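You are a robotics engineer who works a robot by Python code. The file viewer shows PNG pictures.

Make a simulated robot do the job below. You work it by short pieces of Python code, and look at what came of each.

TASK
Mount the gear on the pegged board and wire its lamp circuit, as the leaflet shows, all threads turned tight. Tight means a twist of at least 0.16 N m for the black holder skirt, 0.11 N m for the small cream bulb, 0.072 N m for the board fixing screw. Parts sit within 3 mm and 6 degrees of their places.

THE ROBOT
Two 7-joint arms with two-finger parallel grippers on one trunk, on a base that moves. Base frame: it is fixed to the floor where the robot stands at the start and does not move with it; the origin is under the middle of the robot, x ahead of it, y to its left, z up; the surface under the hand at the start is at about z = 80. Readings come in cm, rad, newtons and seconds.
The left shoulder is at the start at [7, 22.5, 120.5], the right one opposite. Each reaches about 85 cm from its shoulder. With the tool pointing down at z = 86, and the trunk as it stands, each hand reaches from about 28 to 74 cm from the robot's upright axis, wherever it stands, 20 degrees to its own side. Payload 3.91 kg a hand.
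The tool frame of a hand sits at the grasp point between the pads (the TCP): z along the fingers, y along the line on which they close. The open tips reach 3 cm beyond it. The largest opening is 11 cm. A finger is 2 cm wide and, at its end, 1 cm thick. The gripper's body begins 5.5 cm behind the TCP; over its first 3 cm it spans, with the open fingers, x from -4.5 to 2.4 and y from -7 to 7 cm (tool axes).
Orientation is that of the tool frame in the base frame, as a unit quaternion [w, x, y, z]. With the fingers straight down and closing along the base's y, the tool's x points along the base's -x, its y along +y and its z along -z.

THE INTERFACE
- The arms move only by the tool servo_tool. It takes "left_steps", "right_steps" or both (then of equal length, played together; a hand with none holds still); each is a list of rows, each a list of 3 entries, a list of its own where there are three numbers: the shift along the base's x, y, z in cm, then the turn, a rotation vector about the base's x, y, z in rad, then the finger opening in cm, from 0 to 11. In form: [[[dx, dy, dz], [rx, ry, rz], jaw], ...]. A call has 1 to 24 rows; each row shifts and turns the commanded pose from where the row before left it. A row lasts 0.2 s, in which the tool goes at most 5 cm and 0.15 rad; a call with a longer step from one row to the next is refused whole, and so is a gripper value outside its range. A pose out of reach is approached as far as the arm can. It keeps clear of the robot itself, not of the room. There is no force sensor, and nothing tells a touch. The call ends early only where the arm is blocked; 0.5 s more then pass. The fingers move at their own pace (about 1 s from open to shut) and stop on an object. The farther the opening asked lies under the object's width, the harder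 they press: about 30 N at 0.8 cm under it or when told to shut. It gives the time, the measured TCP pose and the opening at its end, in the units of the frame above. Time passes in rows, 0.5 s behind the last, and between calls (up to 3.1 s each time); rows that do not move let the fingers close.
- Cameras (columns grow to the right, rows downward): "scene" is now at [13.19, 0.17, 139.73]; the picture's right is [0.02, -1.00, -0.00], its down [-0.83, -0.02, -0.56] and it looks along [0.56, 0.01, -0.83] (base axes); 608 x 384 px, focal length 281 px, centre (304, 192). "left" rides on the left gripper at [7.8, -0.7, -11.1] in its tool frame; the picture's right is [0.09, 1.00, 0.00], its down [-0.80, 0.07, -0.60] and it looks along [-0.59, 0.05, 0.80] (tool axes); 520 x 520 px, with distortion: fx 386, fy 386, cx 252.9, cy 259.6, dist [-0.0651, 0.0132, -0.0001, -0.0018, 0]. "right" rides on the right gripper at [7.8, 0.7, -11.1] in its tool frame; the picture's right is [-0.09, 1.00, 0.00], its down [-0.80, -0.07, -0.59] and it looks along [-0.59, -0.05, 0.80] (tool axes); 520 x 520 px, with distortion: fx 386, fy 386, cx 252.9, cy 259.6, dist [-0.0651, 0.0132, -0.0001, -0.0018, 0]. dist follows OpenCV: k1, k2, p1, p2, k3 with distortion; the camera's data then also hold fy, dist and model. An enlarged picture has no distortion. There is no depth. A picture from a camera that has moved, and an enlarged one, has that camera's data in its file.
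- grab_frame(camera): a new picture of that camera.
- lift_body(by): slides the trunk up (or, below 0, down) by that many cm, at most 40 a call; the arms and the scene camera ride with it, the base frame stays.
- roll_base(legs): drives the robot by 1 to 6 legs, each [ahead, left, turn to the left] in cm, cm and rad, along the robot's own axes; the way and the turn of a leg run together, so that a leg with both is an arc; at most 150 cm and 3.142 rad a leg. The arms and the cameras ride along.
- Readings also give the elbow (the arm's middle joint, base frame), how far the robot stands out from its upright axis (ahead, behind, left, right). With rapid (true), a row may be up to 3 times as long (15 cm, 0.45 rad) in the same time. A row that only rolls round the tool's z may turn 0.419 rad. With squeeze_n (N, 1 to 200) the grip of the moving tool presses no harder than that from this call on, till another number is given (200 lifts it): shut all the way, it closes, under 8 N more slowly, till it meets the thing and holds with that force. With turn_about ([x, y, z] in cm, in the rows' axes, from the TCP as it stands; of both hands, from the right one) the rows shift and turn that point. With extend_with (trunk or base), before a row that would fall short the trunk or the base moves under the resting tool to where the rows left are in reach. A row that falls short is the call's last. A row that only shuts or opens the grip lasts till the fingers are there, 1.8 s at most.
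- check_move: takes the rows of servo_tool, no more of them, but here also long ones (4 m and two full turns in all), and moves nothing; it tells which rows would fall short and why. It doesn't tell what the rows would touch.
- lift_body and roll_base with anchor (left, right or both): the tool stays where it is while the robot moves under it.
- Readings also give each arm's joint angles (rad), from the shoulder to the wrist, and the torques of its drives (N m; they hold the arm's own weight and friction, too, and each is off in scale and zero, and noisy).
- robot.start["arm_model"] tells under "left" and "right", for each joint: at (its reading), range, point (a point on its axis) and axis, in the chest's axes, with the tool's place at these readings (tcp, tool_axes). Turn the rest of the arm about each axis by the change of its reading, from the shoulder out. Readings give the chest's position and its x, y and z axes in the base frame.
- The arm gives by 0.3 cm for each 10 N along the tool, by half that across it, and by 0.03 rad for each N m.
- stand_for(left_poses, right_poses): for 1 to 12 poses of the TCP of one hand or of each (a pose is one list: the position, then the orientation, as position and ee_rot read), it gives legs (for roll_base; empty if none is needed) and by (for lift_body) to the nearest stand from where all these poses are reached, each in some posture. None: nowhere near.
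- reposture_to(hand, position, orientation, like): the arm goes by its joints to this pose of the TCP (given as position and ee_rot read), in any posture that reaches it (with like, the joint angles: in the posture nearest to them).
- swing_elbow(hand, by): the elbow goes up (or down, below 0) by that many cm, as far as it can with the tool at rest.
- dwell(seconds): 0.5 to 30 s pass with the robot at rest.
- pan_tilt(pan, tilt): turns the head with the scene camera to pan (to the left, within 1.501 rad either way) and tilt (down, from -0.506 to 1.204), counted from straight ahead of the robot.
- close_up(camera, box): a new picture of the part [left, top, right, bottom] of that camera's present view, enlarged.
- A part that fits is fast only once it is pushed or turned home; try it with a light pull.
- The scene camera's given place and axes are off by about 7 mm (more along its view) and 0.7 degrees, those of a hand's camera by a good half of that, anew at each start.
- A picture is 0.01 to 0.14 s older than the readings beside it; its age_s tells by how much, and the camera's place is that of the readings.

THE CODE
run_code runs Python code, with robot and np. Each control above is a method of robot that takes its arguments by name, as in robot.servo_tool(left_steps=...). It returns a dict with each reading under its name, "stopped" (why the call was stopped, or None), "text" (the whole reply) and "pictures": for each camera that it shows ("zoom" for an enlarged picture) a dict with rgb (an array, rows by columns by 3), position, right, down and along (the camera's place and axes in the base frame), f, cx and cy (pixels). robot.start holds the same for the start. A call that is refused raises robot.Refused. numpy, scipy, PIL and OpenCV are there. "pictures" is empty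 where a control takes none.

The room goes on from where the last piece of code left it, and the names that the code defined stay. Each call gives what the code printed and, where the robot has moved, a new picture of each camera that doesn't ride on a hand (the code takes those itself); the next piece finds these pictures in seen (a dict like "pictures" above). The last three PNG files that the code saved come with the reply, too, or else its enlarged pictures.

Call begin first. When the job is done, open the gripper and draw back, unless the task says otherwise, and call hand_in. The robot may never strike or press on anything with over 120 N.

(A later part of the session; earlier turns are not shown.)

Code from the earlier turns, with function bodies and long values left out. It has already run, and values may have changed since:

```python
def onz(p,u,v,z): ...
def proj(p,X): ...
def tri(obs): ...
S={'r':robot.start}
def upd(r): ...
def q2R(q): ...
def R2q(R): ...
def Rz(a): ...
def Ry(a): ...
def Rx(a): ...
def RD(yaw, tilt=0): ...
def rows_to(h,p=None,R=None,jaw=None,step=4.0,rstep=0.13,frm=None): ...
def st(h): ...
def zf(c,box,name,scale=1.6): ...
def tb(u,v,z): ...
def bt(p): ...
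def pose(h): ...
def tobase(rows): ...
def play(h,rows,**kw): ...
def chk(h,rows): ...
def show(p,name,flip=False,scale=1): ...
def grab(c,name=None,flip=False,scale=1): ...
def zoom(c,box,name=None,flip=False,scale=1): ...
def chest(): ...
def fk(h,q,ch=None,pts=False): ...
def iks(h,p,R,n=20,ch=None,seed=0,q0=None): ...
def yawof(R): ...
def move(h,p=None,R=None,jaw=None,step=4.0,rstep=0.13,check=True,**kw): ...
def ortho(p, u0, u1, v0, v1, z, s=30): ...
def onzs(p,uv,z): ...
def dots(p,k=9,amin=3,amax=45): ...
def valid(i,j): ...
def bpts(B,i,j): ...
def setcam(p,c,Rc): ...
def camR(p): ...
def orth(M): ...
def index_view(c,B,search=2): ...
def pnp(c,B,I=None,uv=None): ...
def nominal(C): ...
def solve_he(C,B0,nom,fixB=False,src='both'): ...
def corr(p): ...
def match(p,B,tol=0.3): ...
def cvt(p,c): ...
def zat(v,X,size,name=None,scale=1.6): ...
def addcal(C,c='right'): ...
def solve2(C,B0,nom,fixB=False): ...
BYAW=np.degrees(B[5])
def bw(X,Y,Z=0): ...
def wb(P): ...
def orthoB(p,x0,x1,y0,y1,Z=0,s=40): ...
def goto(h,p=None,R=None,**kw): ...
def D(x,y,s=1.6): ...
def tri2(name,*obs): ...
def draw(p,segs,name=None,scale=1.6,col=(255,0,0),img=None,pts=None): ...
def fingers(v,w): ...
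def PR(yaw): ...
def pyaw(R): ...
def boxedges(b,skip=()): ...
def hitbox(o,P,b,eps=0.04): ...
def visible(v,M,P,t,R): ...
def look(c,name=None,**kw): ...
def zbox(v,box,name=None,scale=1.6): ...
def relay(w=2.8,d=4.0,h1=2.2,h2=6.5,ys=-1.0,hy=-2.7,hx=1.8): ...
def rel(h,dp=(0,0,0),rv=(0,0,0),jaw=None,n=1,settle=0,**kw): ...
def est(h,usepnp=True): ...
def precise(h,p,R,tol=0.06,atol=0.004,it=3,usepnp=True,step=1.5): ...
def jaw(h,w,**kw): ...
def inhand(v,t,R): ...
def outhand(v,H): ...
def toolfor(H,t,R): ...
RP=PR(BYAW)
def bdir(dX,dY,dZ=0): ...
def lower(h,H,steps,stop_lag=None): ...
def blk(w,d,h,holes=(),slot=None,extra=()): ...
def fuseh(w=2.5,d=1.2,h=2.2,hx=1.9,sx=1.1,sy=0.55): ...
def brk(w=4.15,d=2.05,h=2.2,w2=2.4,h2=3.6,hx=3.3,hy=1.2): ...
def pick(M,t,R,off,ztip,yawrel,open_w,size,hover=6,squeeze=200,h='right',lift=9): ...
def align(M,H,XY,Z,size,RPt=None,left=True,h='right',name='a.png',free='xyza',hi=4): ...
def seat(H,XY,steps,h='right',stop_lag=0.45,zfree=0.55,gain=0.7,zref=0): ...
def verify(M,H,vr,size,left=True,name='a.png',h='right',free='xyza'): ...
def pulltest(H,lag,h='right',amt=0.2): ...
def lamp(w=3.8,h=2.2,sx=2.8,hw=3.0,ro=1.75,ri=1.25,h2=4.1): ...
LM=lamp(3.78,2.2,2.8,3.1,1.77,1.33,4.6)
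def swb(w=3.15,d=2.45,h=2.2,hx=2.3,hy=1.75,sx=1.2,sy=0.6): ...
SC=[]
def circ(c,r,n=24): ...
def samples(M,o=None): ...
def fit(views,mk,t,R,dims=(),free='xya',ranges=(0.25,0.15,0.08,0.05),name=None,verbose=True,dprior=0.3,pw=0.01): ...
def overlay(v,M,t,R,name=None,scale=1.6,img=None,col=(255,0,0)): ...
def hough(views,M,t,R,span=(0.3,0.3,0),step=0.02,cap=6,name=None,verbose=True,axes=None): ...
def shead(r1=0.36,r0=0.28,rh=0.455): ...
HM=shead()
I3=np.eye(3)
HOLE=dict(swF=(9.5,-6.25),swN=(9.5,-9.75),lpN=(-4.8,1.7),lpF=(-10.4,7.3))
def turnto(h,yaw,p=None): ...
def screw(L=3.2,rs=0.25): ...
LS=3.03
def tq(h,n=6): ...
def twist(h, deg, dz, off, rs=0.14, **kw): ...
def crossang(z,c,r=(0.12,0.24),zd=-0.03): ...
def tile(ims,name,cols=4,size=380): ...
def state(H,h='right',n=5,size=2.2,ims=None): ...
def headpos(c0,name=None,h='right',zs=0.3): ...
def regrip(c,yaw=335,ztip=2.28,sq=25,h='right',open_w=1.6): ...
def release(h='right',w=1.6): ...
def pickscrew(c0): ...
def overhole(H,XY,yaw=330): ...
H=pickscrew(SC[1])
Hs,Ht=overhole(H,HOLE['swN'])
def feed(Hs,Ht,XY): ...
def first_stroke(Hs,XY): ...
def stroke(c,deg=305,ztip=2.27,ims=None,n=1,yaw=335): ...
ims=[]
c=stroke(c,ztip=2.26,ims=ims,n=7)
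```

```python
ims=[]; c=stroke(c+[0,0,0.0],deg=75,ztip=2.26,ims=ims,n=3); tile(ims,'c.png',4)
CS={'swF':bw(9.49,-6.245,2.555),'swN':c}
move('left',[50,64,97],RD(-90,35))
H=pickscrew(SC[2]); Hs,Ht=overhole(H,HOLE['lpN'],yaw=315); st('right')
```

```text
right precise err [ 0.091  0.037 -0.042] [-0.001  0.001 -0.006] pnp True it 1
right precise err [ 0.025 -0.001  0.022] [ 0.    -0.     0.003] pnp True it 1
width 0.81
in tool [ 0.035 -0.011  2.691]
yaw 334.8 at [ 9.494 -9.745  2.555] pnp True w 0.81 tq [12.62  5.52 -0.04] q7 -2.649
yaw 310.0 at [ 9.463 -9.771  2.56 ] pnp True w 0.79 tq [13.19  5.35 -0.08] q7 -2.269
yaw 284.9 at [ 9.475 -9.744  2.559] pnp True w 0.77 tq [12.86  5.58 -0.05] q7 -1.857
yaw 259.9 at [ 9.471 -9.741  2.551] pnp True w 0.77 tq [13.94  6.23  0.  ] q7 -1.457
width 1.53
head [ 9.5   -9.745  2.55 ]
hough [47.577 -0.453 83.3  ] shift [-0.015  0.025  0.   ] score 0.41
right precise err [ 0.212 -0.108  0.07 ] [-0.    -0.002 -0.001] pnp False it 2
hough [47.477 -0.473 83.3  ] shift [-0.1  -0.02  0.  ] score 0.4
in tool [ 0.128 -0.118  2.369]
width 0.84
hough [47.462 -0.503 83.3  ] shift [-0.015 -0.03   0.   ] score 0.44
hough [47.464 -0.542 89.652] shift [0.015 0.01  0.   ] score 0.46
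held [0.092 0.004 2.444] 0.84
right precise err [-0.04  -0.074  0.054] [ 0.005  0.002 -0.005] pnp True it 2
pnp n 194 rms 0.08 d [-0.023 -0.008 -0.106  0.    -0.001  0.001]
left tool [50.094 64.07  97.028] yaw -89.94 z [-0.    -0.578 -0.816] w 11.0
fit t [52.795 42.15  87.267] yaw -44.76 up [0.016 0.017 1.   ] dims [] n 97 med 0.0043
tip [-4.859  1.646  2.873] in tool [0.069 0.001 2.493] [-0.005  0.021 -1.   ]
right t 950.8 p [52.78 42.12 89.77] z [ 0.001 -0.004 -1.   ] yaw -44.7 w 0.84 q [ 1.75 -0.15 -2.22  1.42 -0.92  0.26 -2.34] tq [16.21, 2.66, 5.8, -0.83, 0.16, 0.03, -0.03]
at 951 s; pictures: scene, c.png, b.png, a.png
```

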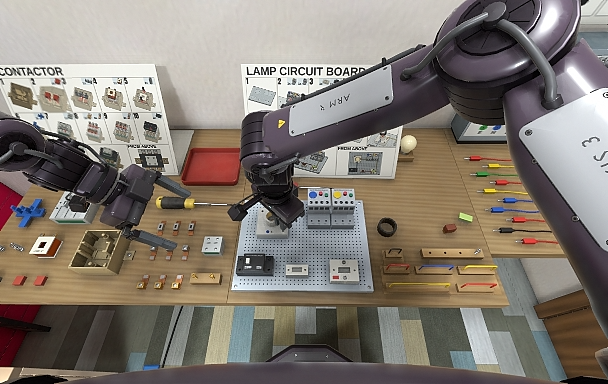

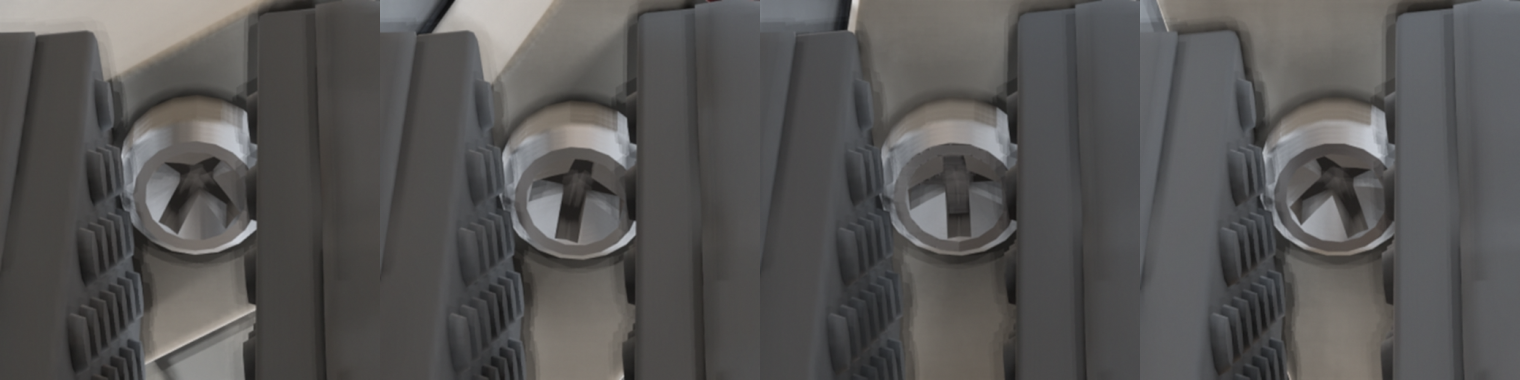

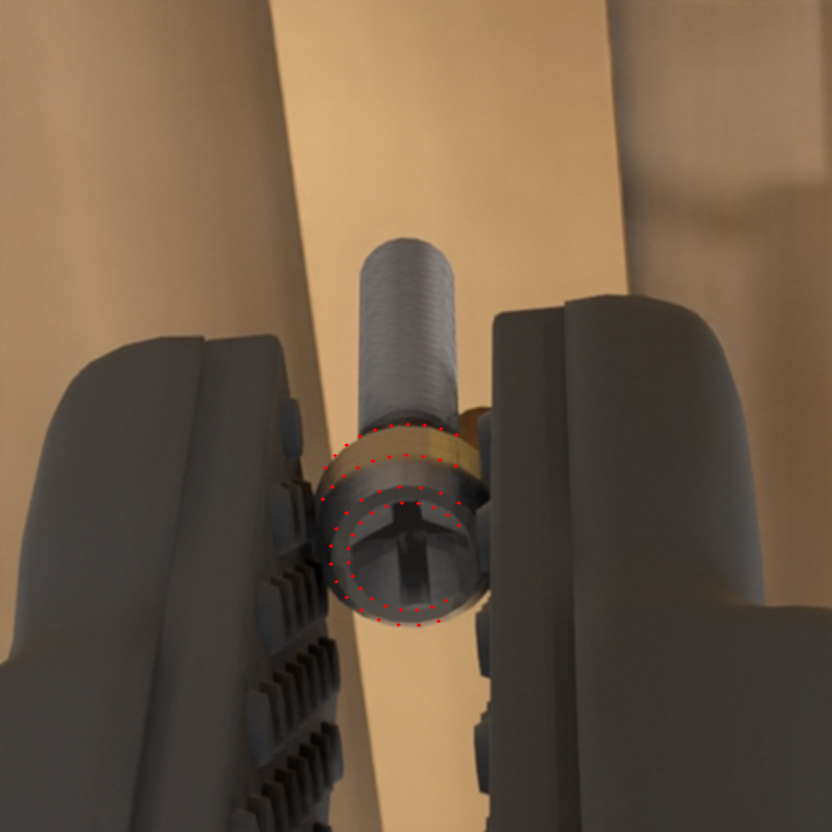

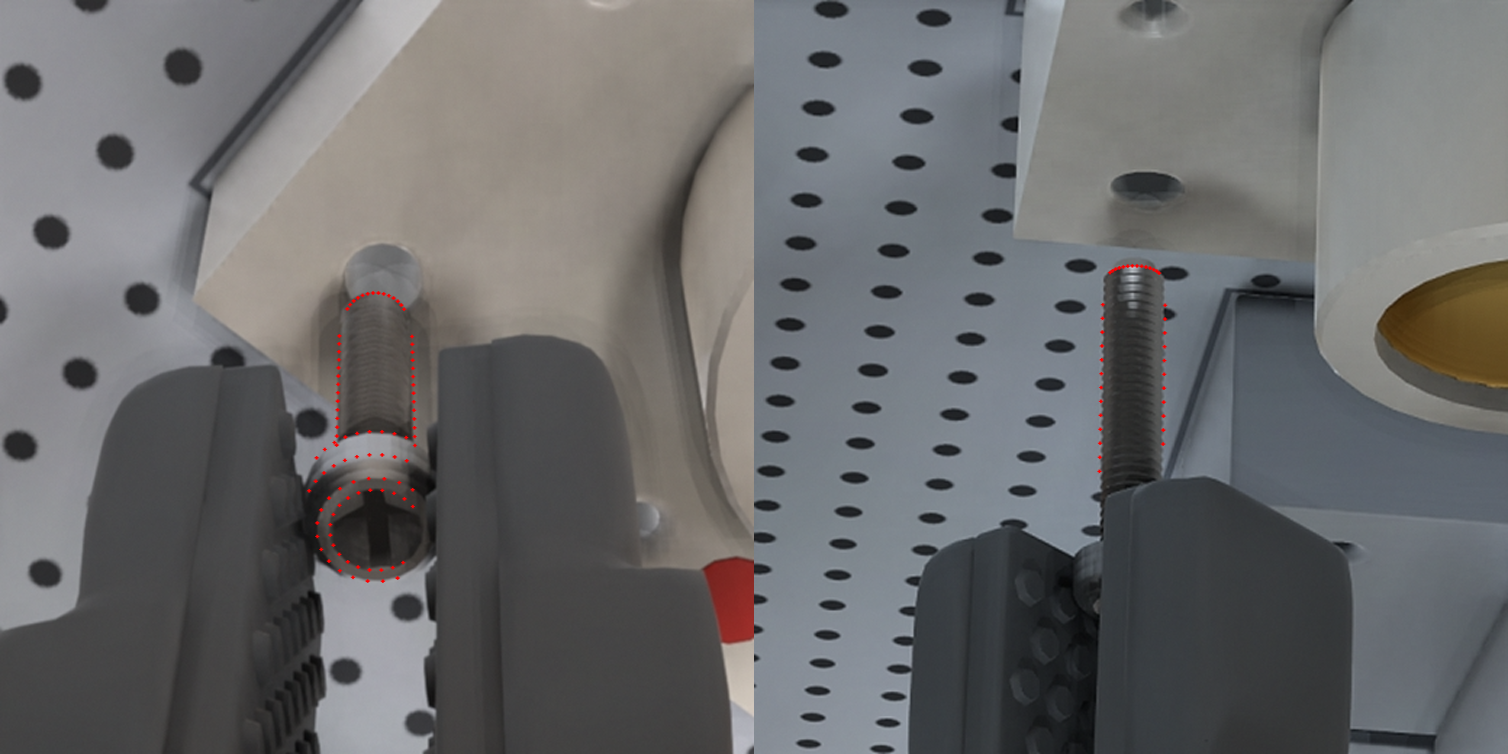

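```python
vr=look('right',verbose=False); vl=look('left',verbose=False); t=bw(-7.6,4.5,0)
t3,R3,_=fit([zat(vr,t+[0,0,2],12),zat(vl,t+[0,0,2],12)],lambda:LM,t,RP,free='xyza',name='b.png',ranges=(.12,.08,.05)); print('lamp',wb(t3),pyaw(R3)-BYAW,'hole',wb(t3+R3@[2.8,-2.8,2.2]))
def release(h='right',w=1.5):
    jaw(h,w); rel(h,[0,0,3.2],n=4,settle=1)
def first_stroke(Hs,XY,deg=285):
    twist('right',-deg,0.04,Hs[0]*[1,0,1]); state(Hs,n=1)
    rel('right',[0,0,0.12]); release(); return headpos(bw(XY[0],XY[1],2.82),'a.png')
vr=feed(Hs,Ht,HOLE['lpN']); c=first_stroke(Hs,HOLE['lpN']); st('right')
```

```text
fit t [55.641 44.855 81.324] yaw -0.62 up [0. 0. 1.] dims [] n 182 med 0.0075
lamp [-7.65   4.507 -0.04 ] 0.07164178690362089 hole [-4.847  1.711  2.16 ]
cmd 2.67 at [-4.736  1.665  2.694] yaw -44.08 up [0.016 0.017] lag 0.02 pnp True w 0.84 tq [15.67, 1.8, 5.65, -1.14]
cmd 2.47 at [-4.84   1.687  2.488] yaw -44.07 up [0.016 0.017] lag 0.02 pnp True w 0.84 tq [15.76, 2.78, 5.63, -1.02]
cmd 2.27 at [-4.815  1.721  2.27 ] yaw -44.08 up [0.016 0.017] lag -0.0 pnp True w 0.84 tq [15.68, 1.81, 5.53, -1.32]
cmd 2.07 at [-4.815  1.731  2.069] yaw -44.07 up [0.017 0.017] lag -0.0 pnp True w 0.84 tq [16.04, 1.68, 5.67, -1.04]
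cmd 3.28 at [-4.775  1.687  3.307] yaw -44.06 up [0.016 0.017] lag 0.02 pnp True w 0.84 tq [16.15, 2.57, 5.7, -0.69]
cmd 2.78 at [-4.765  1.718  2.763] yaw -44.11 up [0.016 0.016] lag -0.02 pnp True w 0.84 tq [16.16, 1.13, 5.75, -0.59]
cmd 2.28 at [-4.794  1.701  2.278] yaw -44.04 up [0.017 0.017] lag -0.01 pnp True w 0.84 tq [16.01, 1.59, 5.7, -0.35]
cmd 1.88 at [-4.788  1.709  1.929] yaw -44.07 up [0.016 0.017] lag 0.05 pnp True w 0.84 tq [15.46, 1.17, 5.62, -0.8]
cmd 1.58 at [-4.771  1.71   1.543] yaw -44.06 up [0.016 0.017] lag -0.04 pnp True w 0.82 tq [16.02, 1.71, 5.83, -0.78]
cmd 1.43 at [-4.78   1.681  1.446] yaw -44.04 up [0.017 0.016] lag 0.01 pnp True w 0.82 tq [16.17, 1.82, 5.89, -1.1]
cmd 1.31 at [-4.78   1.681  1.445] yaw -44.08 up [0.016 0.016] lag 0.13 pnp True w 0.84 tq [15.49, 1.18, 5.28, -0.8]
head at [-4.805  1.706  2.959]
yaw 29.8 at [-4.805  1.7    2.864] pnp True w 0.83 tq [15.13  6.47  0.  ] q7 2.304
width 1.51
head [-4.795  1.7    2.82 ]
right t 969.1 p [52.87 42.19 90.1 ] z [ 0.003 -0.001 -1.   ] yaw 29.9 w 1.51 q [ 1.47 -0.02 -1.83  1.33 -1.29 -0.04  2.4 ] tq [15.87, -0.36, 7.14, 1.22, 0.16, 0.11, -0.09]
at 969 s; pictures: scene, b.png, a.png
```

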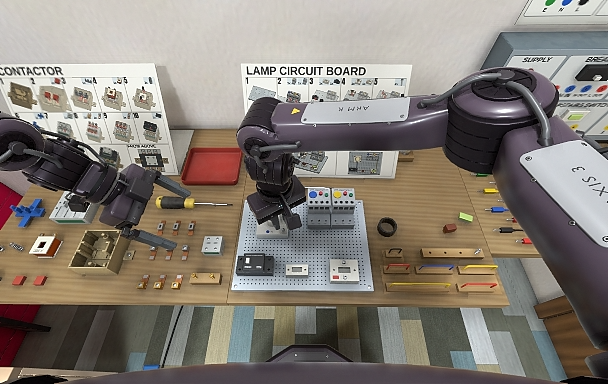

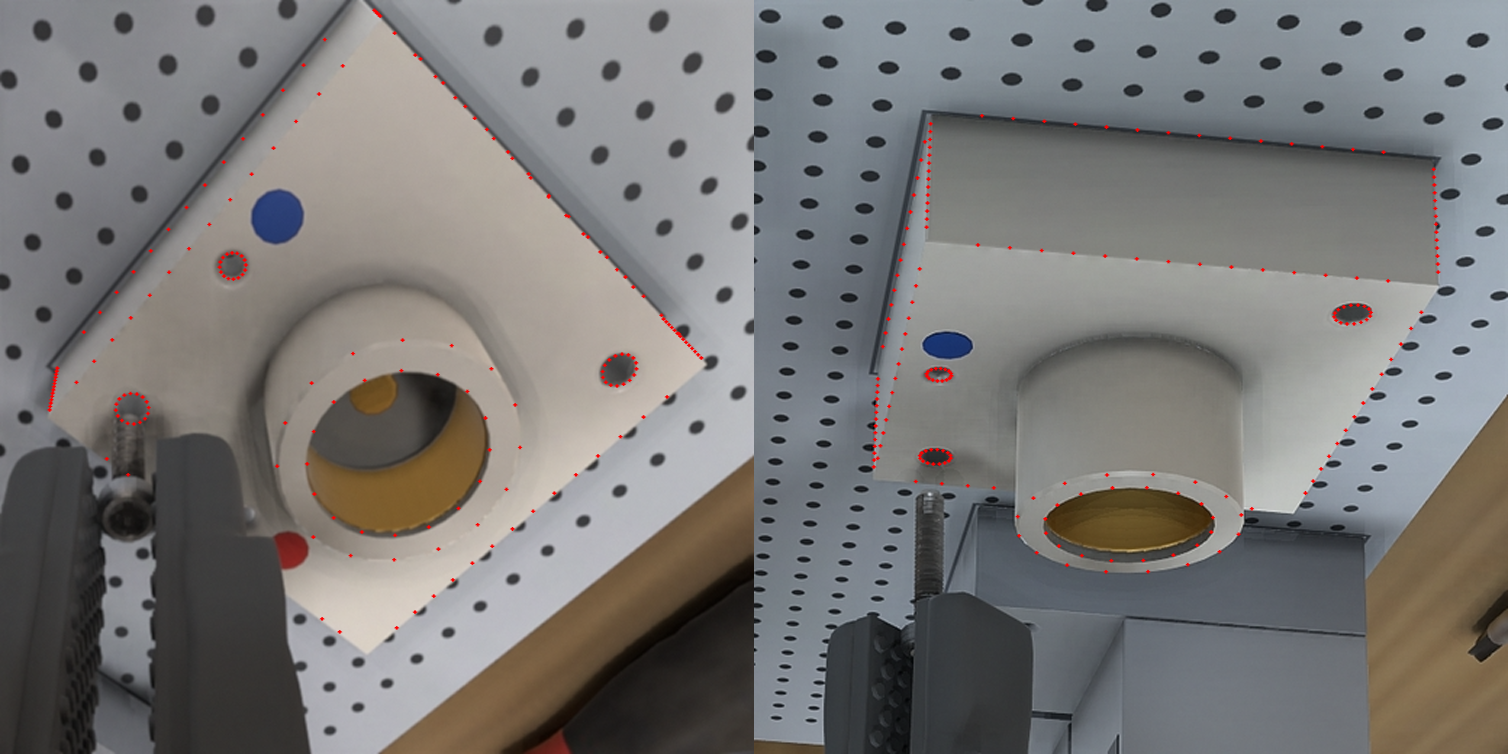

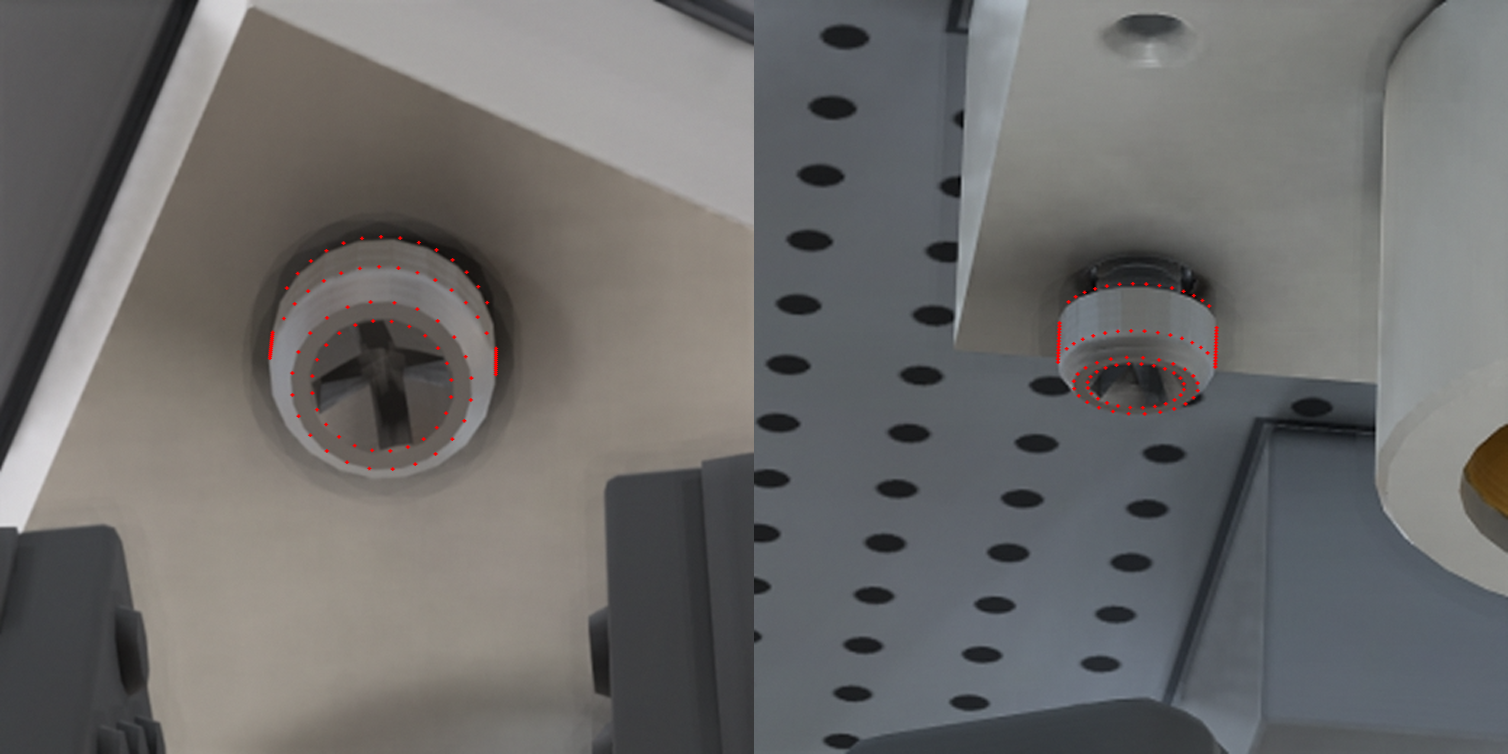

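```python
CS['lpN']=c
move('left',[55,69,97],RD(-90,35))
H=pickscrew(SC[3]); Hs,Ht=overhole(H,HOLE['lpF'],yaw=315); st('right')
```

```text
hough [47.484 -4.017 83.3  ] shift [-0.01   0.065  0.   ] score 0.39
right precise err [-0.009  0.105 -0.138] [ 0.     0.001 -0.003] pnp False it 2
hough [47.499 -4.107 83.3  ] shift [ 0.015 -0.09   0.   ] score 0.43
in tool [-0.016 -0.004  2.578]
width 0.83
hough [47.539 -4.072 83.3  ] shift [0.04  0.035 0.   ] score 0.44
hough [47.289 -4.105 89.721] shift [0. 0. 0.] score 0.45
held [0.017 0.001 2.602] 0.83
right precise err [ 0.028  0.032 -0.028] [-0.001  0.     0.003] pnp True it 2
pnp n 133 rms 0.09 d [-0.012 -0.004 -0.133 -0.    -0.001  0.001]
left tool [55.006 69.092 96.947] yaw -89.94 z [-0.    -0.571 -0.821] w 11.0
fit t [58.421 47.562 87.256] yaw -45.39 up [0.008 0.02  1.   ] dims [] n 91 med 0.0046
tip [-10.328   7.232   2.862] in tool [0.026 0.    2.587] [ 0.01   0.021 -1.   ]
right t 996.2 p [58.36 47.59 89.86] z [ 0.001  0.002 -1.   ] yaw -45.2 w 0.83 q [ 1.62 -0.35 -2.2   0.93 -1.04  0.4  -2.55] tq [17.13, 1.68, 4.85, -1.86, 0.14, 0.07, 0.0]
at 996 s; pictures: scene, b.png, a.png
```

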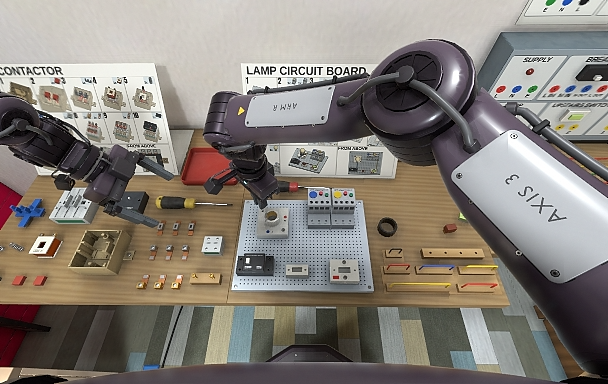

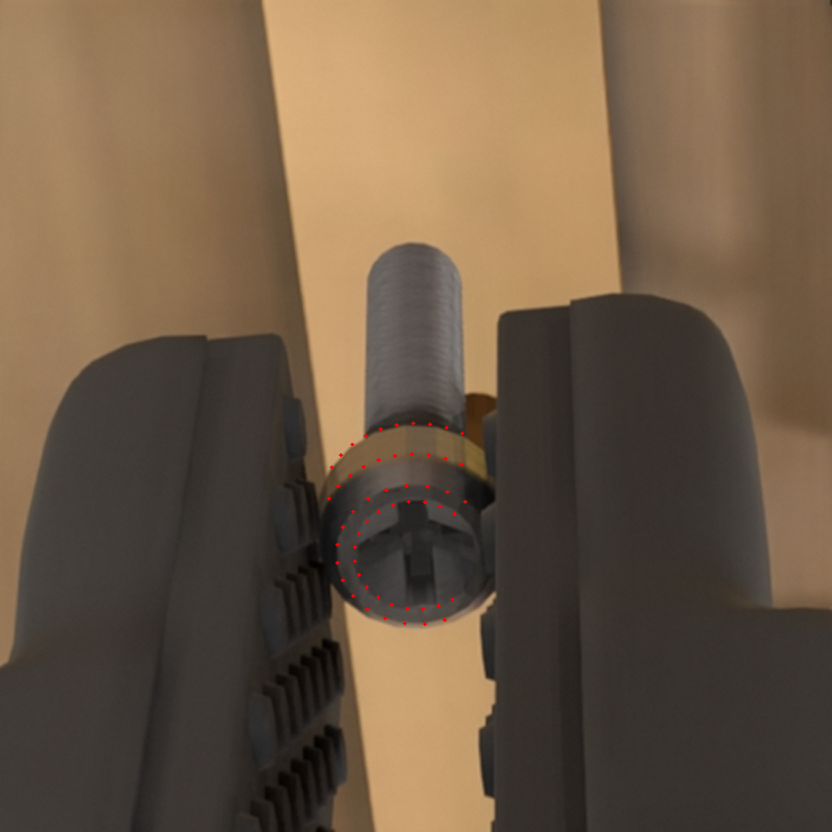

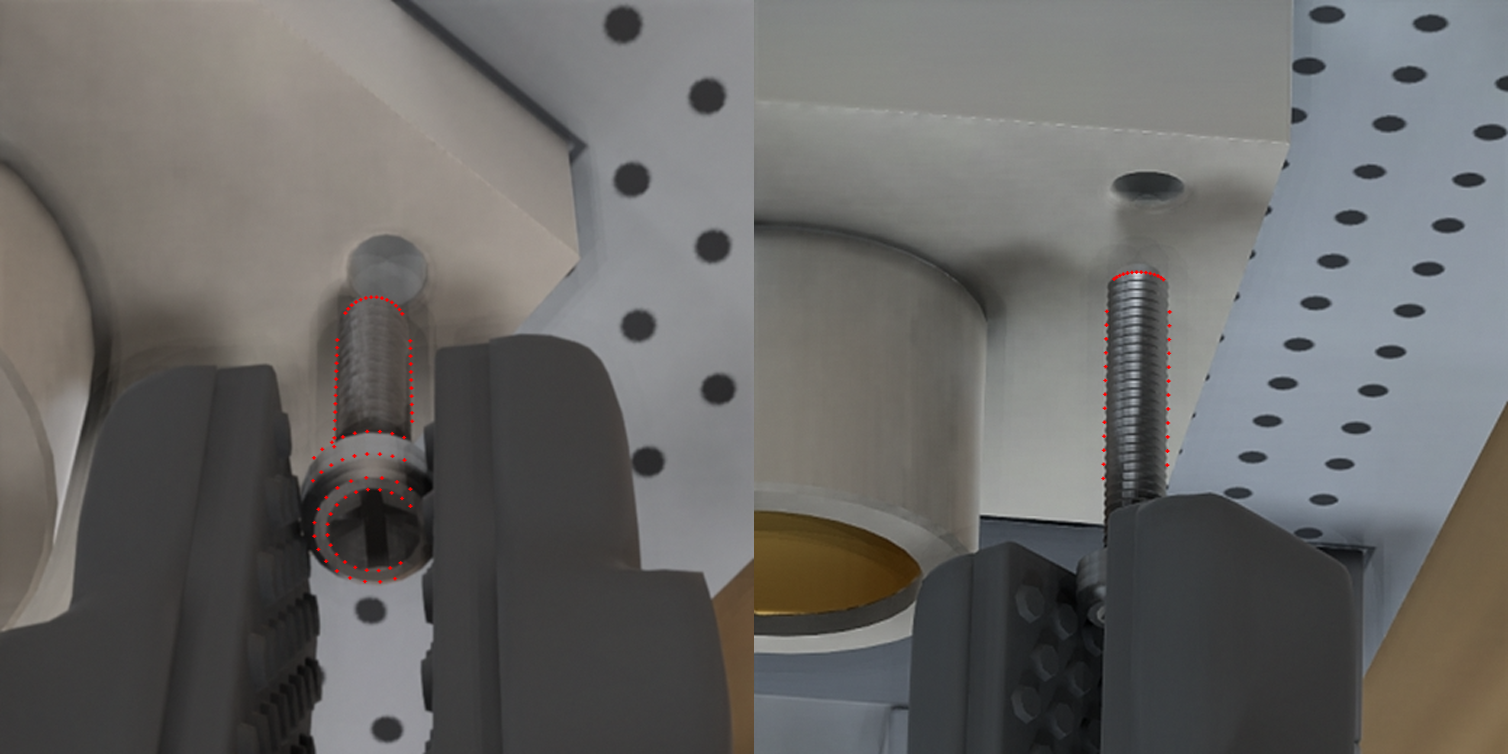

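```python
rel('right',[0,0,2.5],n=2)
r=upd(robot.roll_base(legs=[[1,8,0]],anchor='both')); print(r['stopped'],chest()[0]); st('right'); st('left')
p,R=toolfor(Ht,bw(-10.4,7.3,2.95),outhand(est('right'),Ht)[1]); precise('right',p,R,it=2)
vr=feed(Hs,Ht,HOLE['lpF']); c=first_stroke(Hs,HOLE['lpF']); st('right')
```

```text
None [  9.938  43.97  128.11 ]
right t 999.4 p [58.55 47.48 92.41] z [ 0.001  0.002 -1.   ] yaw -45.2 w 0.83 q [ 1.74 -0.05 -2.14  1.33 -1.03  0.29 -2.51] tq [16.84, 1.4, 5.96, -1.31, 0.09, 0.17, -0.03]
left t 999.4 p [54.94 69.01 97.11] z [-0.001 -0.569 -0.822] yaw -90.0 w 11.0 q [ 1.76  1.22 -2.09  1.79 -0.87  0.49  0.65] tq [12.11, -1.45, 8.17, 0.38, 0.59, 0.47, -0.03]
right precise err [-0.012  0.06  -0.043] [ 0.001 -0.     0.   ] pnp True it 2
cmd 2.79 at [-10.476   7.314   2.801] yaw -44.7 up [0.008 0.021] lag 0.01 pnp True w 0.83 tq [16.97, 1.88, 5.9, -0.96]
cmd 2.59 at [-10.39    7.346   2.57 ] yaw -44.72 up [0.008 0.02 ] lag -0.02 pnp True w 0.83 tq [16.93, 1.17, 5.68, -1.11]
cmd 2.39 at [-10.398   7.258   2.38 ] yaw -44.72 up [0.008 0.02 ] lag -0.01 pnp True w 0.83 tq [16.94, 1.2, 5.93, -1.27]
cmd 2.19 at [-10.319   7.298   2.155] yaw -44.72 up [0.008 0.02 ] lag -0.04 pnp True w 0.83 tq [16.72, 1.34, 5.72, -1.07]
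cmd 3.37 at [-10.45    7.349   3.309] yaw -44.74 up [0.009 0.021] lag -0.06 pnp True w 0.83 tq [17.24, 1.44, 5.84, -0.75]
cmd 2.87 at [-10.377   7.264   2.848] yaw -44.73 up [0.008 0.021] lag -0.02 pnp True w 0.83 tq [17.49, 1.89, 5.81, -0.53]
cmd 2.37 at [-10.367   7.331   2.402] yaw -44.74 up [0.008 0.021] lag 0.03 pnp True w 0.83 tq [16.85, 0.9, 5.58, -1.11]
cmd 1.97 at [-10.481   7.362   1.963] yaw -44.74 up [0.008 0.02 ] lag -0.01 pnp True w 0.83 tq [17.34, 0.99, 5.56, -0.93]
cmd 1.67 at [-10.444   7.342   1.707] yaw -44.74 up [0.008 0.02 ] lag 0.04 pnp True w 0.83 tq [16.73, 1.76, 5.28, -0.76]
cmd 1.52 at [-10.37    7.279   1.431] yaw -44.71 up [0.011 0.023] lag -0.09 pnp True w 0.8 tq [18.69, 1.37, 6.55, -1.2]
cmd 1.4 at [-10.372   7.281   1.43 ] yaw -44.74 up [0.009 0.021] lag 0.03 pnp True w 0.83 tq [18.18, 1.59, 6.09, -1.05]
cmd 1.3 at [-10.372   7.281   1.429] yaw -44.75 up [0.009 0.021] lag 0.13 pnp True w 0.83 tq [16.77, 0.71, 5.39, -1.27]
cmd 1.2 at [-10.371   7.282   1.427] yaw -44.76 up [0.008 0.022] lag 0.23 pnp True w 0.83 tq [15.69, 0.02, 5.5, -1.19]
head at [-10.405   7.294   2.941]
yaw 29.7 at [-10.388   7.28    2.834] pnp True w 0.82 tq [16.23  6.07 -0.03] q7 2.117
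width 1.5
head [-10.39    7.29    2.835]
right t 1019.9 p [58.49 47.46 90.06] z [-0.006 -0.    -1.   ] yaw 29.8 w 1.5 q [ 1.44  0.02 -1.78  1.18 -1.33 -0.04  2.21] tq [17.38, -0.16, 7.28, 1.45, 0.05, 0.12, -0.02]
at 1020 s; pictures: scene, a.png
```

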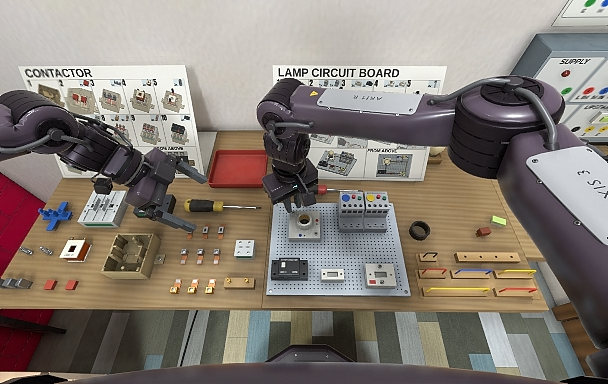

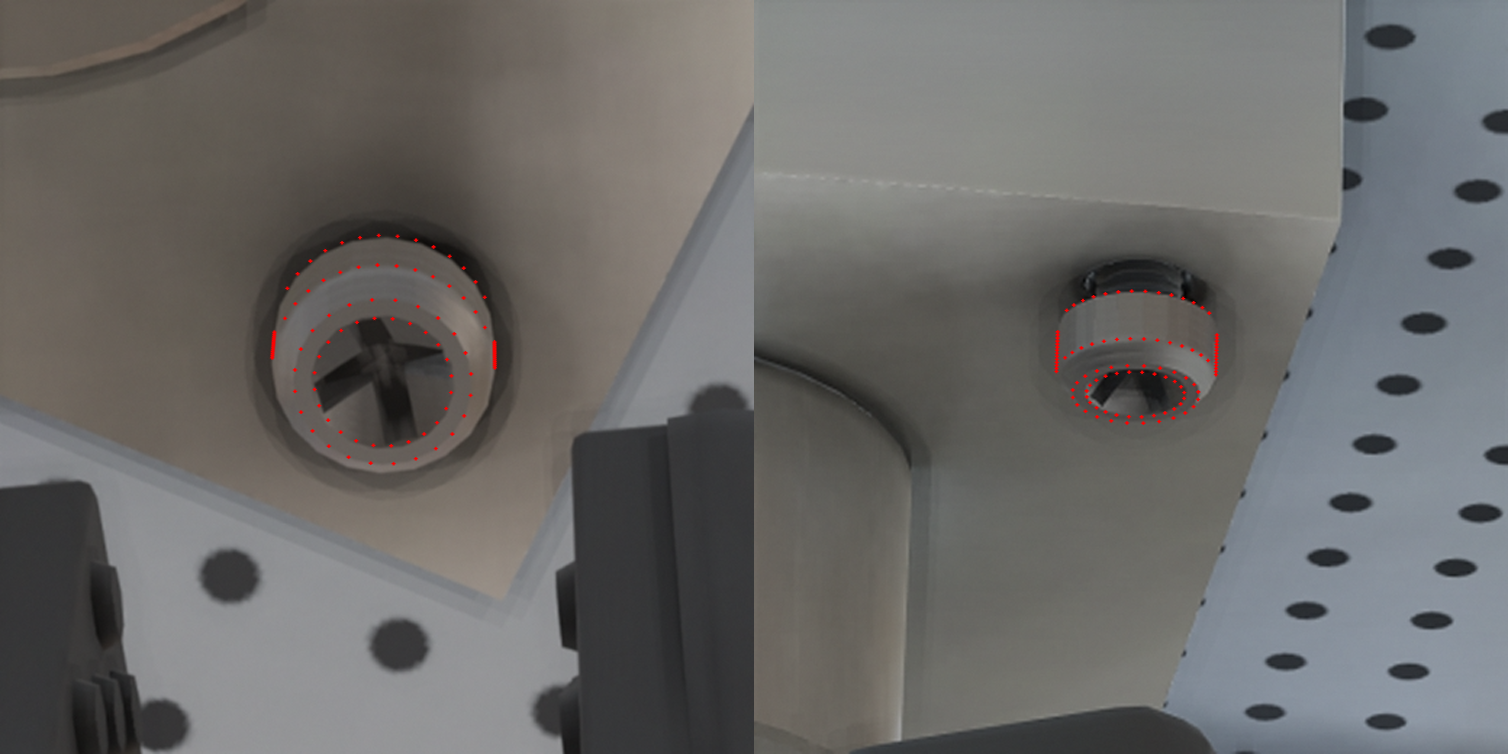

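```python
for k in range(4): c=stroke(c,deg=285,ztip=2.3-0.012*k,yaw=315)
ims=[]; c=stroke(c,deg=180,ztip=2.26,ims=ims,n=7,yaw=315); tile(ims,'b.png',4); CS['lpF']=c
```

```text
right precise err [ 0.051  0.045 -0.01 ] [-0.005 -0.    -0.001] pnp True it 1
right precise err [0.086 0.017 0.035] [ 0.008  0.003 -0.001] pnp True it 4
width 0.8
in tool [-0.005 -0.009  2.454]
width 1.52
head [-10.39    7.295   2.76 ]
right precise err [ 0.03  -0.017  0.024] [-0.     0.001  0.003] pnp True it 1
right precise err [-0.013  0.035 -0.052] [ 0.002 -0.001 -0.005] pnp True it 4
width 0.76
in tool [ 0.001 -0.006  2.586]
width 1.49
head [-10.39    7.295   2.7  ]
right precise err [-0.031  0.04  -0.066] [-0.003  0.004  0.008] pnp True it 1
right precise err [-0.002  0.022 -0.033] [-0.    -0.001 -0.002] pnp True it 2
width 0.81
in tool [ 0.014 -0.009  2.626]
width 1.48
head [-10.39    7.295   2.64 ]
right precise err [ 0.003  0.022 -0.024] [0.    0.    0.001] pnp True it 1
right precise err [-0.012  0.042 -0.01 ] [-0.     0.001  0.001] pnp True it 2
width 0.83
in tool [ 0.04  -0.007  2.651]
width 1.46
head [-10.39    7.295   2.575]
right precise err [ 0.026  0.078 -0.023] [-0.005 -0.004  0.007] pnp True it 1
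right precise err [ 0.038 -0.02   0.005] [-0.003  0.003 -0.003] pnp True it 1
width 0.77
in tool [-0.026 -0.007  2.738]
yaw 315.2 at [-10.39    7.295   2.576] pnp True w 0.77 tq [16.15  4.97 -0.02] q7 -2.489
yaw 289.5 at [-10.389   7.293   2.583] pnp True w 0.77 tq [16.44  5.1   0.01] q7 -2.122
yaw 263.8 at [-10.393   7.29    2.582] pnp True w 0.77 tq [16.43  5.62 -0.01] q7 -1.745
yaw 238.3 at [-10.397   7.292   2.586] pnp True w 0.77 tq [16.57  5.62  0.05] q7 -1.363
yaw 212.5 at [-10.402   7.32    2.596] pnp True w 0.75 tq [16.6   5.84 -0.06] q7 -0.97
yaw 186.5 at [-10.39    7.258   2.599] pnp True w 0.75 tq [16.08  5.81 -0.02] q7 -0.564
yaw 160.9 at [-10.403   7.261   2.603] pnp True w 0.75 tq [16.11  5.78 -0.05] q7 -0.161
yaw 135.0 at [-10.431   7.251   2.595] pnp True w 0.75 tq [16.33  5.81  0.  ] q7 0.278
width 1.56
head [-10.39    7.3     2.565]
at 1144 s; pictures: scene, a.png, b.png
```

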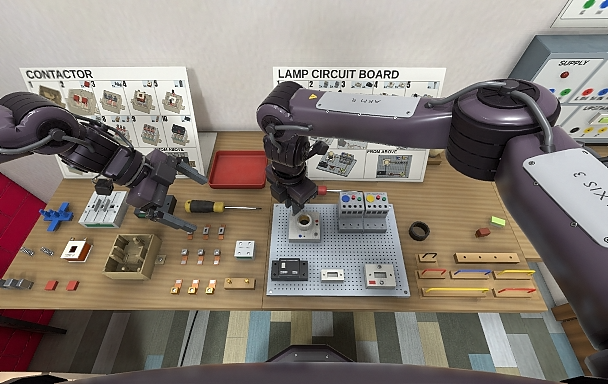

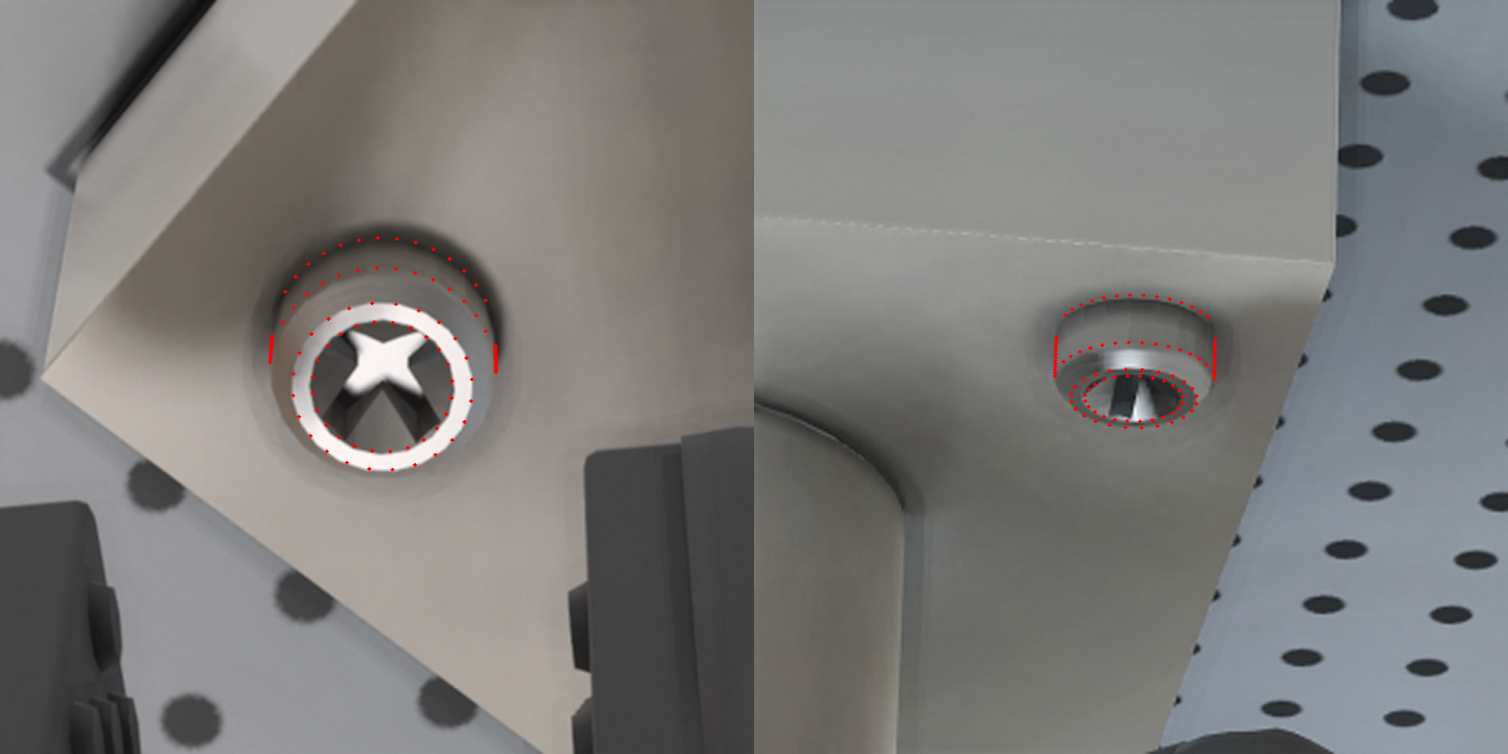

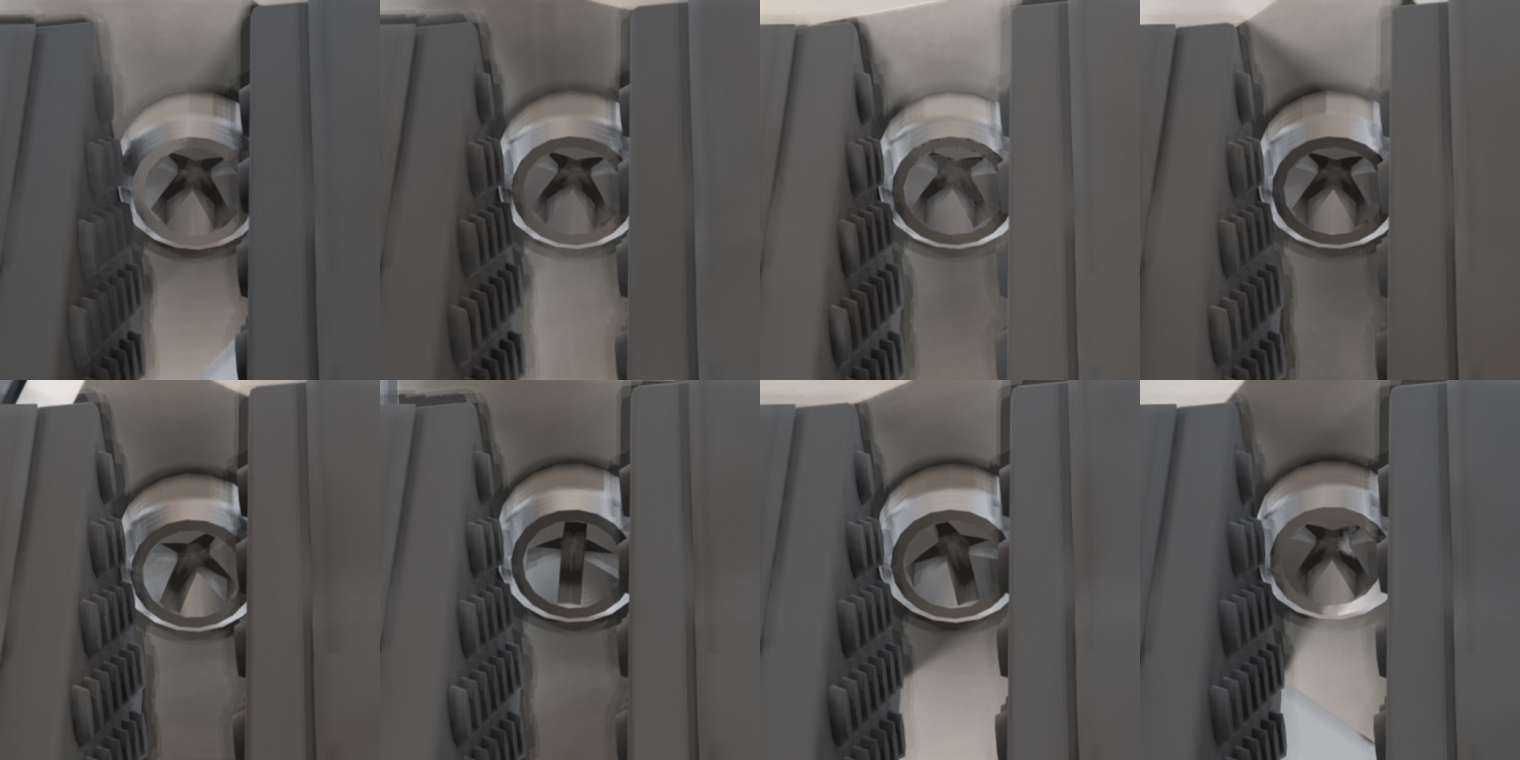

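```python
rel('right',[0,0,2],n=1)
move('left',[50,64,97],RD(-90,35))
c=CS['lpN']
move('right',bw(-4.8,1.7,10),None)
for k in range(4): c=stroke(c,deg=285,ztip=2.3-0.012*k,yaw=315)
ims=[]; c=stroke(c,deg=180,ztip=2.26,ims=ims,n=7,yaw=315); tile(ims,'b.png',4); CS['lpN']=c
```

```text
right precise err [ 0.017  0.059 -0.047] [-0.001 -0.003  0.002] pnp True it 1
right precise err [-0.027 -0.027  0.033] [ 0.001 -0.004 -0.004] pnp True it 2
width 0.77
in tool [-0.012 -0.01   2.427]
width 1.47
head [-4.795  1.7    2.755]
right precise err [ 0.047 -0.051 -0.033] [-0.002  0.004  0.003] pnp True it 1
right precise err [-0.013 -0.017 -0.023] [ 0.001 -0.002  0.003] pnp True it 2
width 0.78
in tool [ 0.006 -0.009  2.594]
width 1.47
head [-4.795  1.7    2.695]
right precise err [ 0.014  0.101 -0.074] [-0.005  0.002  0.002] pnp True it 1
right precise err [-0.031 -0.065 -0.019] [ 0.001 -0.003  0.004] pnp True it 4
width 0.78
in tool [-0.029 -0.009  2.555]
width 1.48
head [-4.795  1.7    2.635]
right precise err [ 0.048 -0.011 -0.068] [-0.     0.003 -0.001] pnp True it 1
right precise err [-0.036  0.039 -0.03 ] [ 0.    -0.    -0.001] pnp True it 2
width 0.81
in tool [-0.015 -0.008  2.656]
width 1.49
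head [-4.795  1.7    2.57 ]
right precise err [-0.016  0.081  0.013] [-0.005 -0.002  0.004] pnp True it 1
right precise err [-0.011  0.019  0.021] [-0.001 -0.006 -0.005] pnp True it 4
width 0.77
in tool [ 0.006 -0.003  2.695]
yaw 315.3 at [-4.794  1.7    2.57 ] pnp True w 0.77 tq [15.82  5.51 -0.01] q7 -2.398
yaw 289.5 at [-4.801  1.705  2.569] pnp True w 0.78 tq [16.39  6.3  -0.08] q7 -2.002
yaw 263.6 at [-4.777  1.701  2.566] pnp True w 0.8 tq [16.62  6.66 -0.01] q7 -1.606
yaw 237.9 at [-4.784  1.7    2.564] pnp True w 0.79 tq [15.59  6.23 -0.06] q7 -1.201
yaw 212.2 at [-4.761  1.645  2.565] pnp True w 0.77 tq [15.67  6.15 -0.03] q7 -0.796
yaw 186.5 at [-4.792  1.657  2.566] pnp True w 0.77 tq [17.55  7.43 -0.07] q7 -0.367
yaw 161.0 at [-4.783  1.724  2.565] pnp True w 0.77 tq [14.54  6.18 -0.06] q7 0.051
yaw 135.0 at [-4.816  1.674  2.575] pnp True w 0.78 tq [16.42  7.29 -0.08] q7 0.476
width 1.46
head [-4.8    1.7    2.565]
at 1269 s; pictures: scene, a.png, b.png
```

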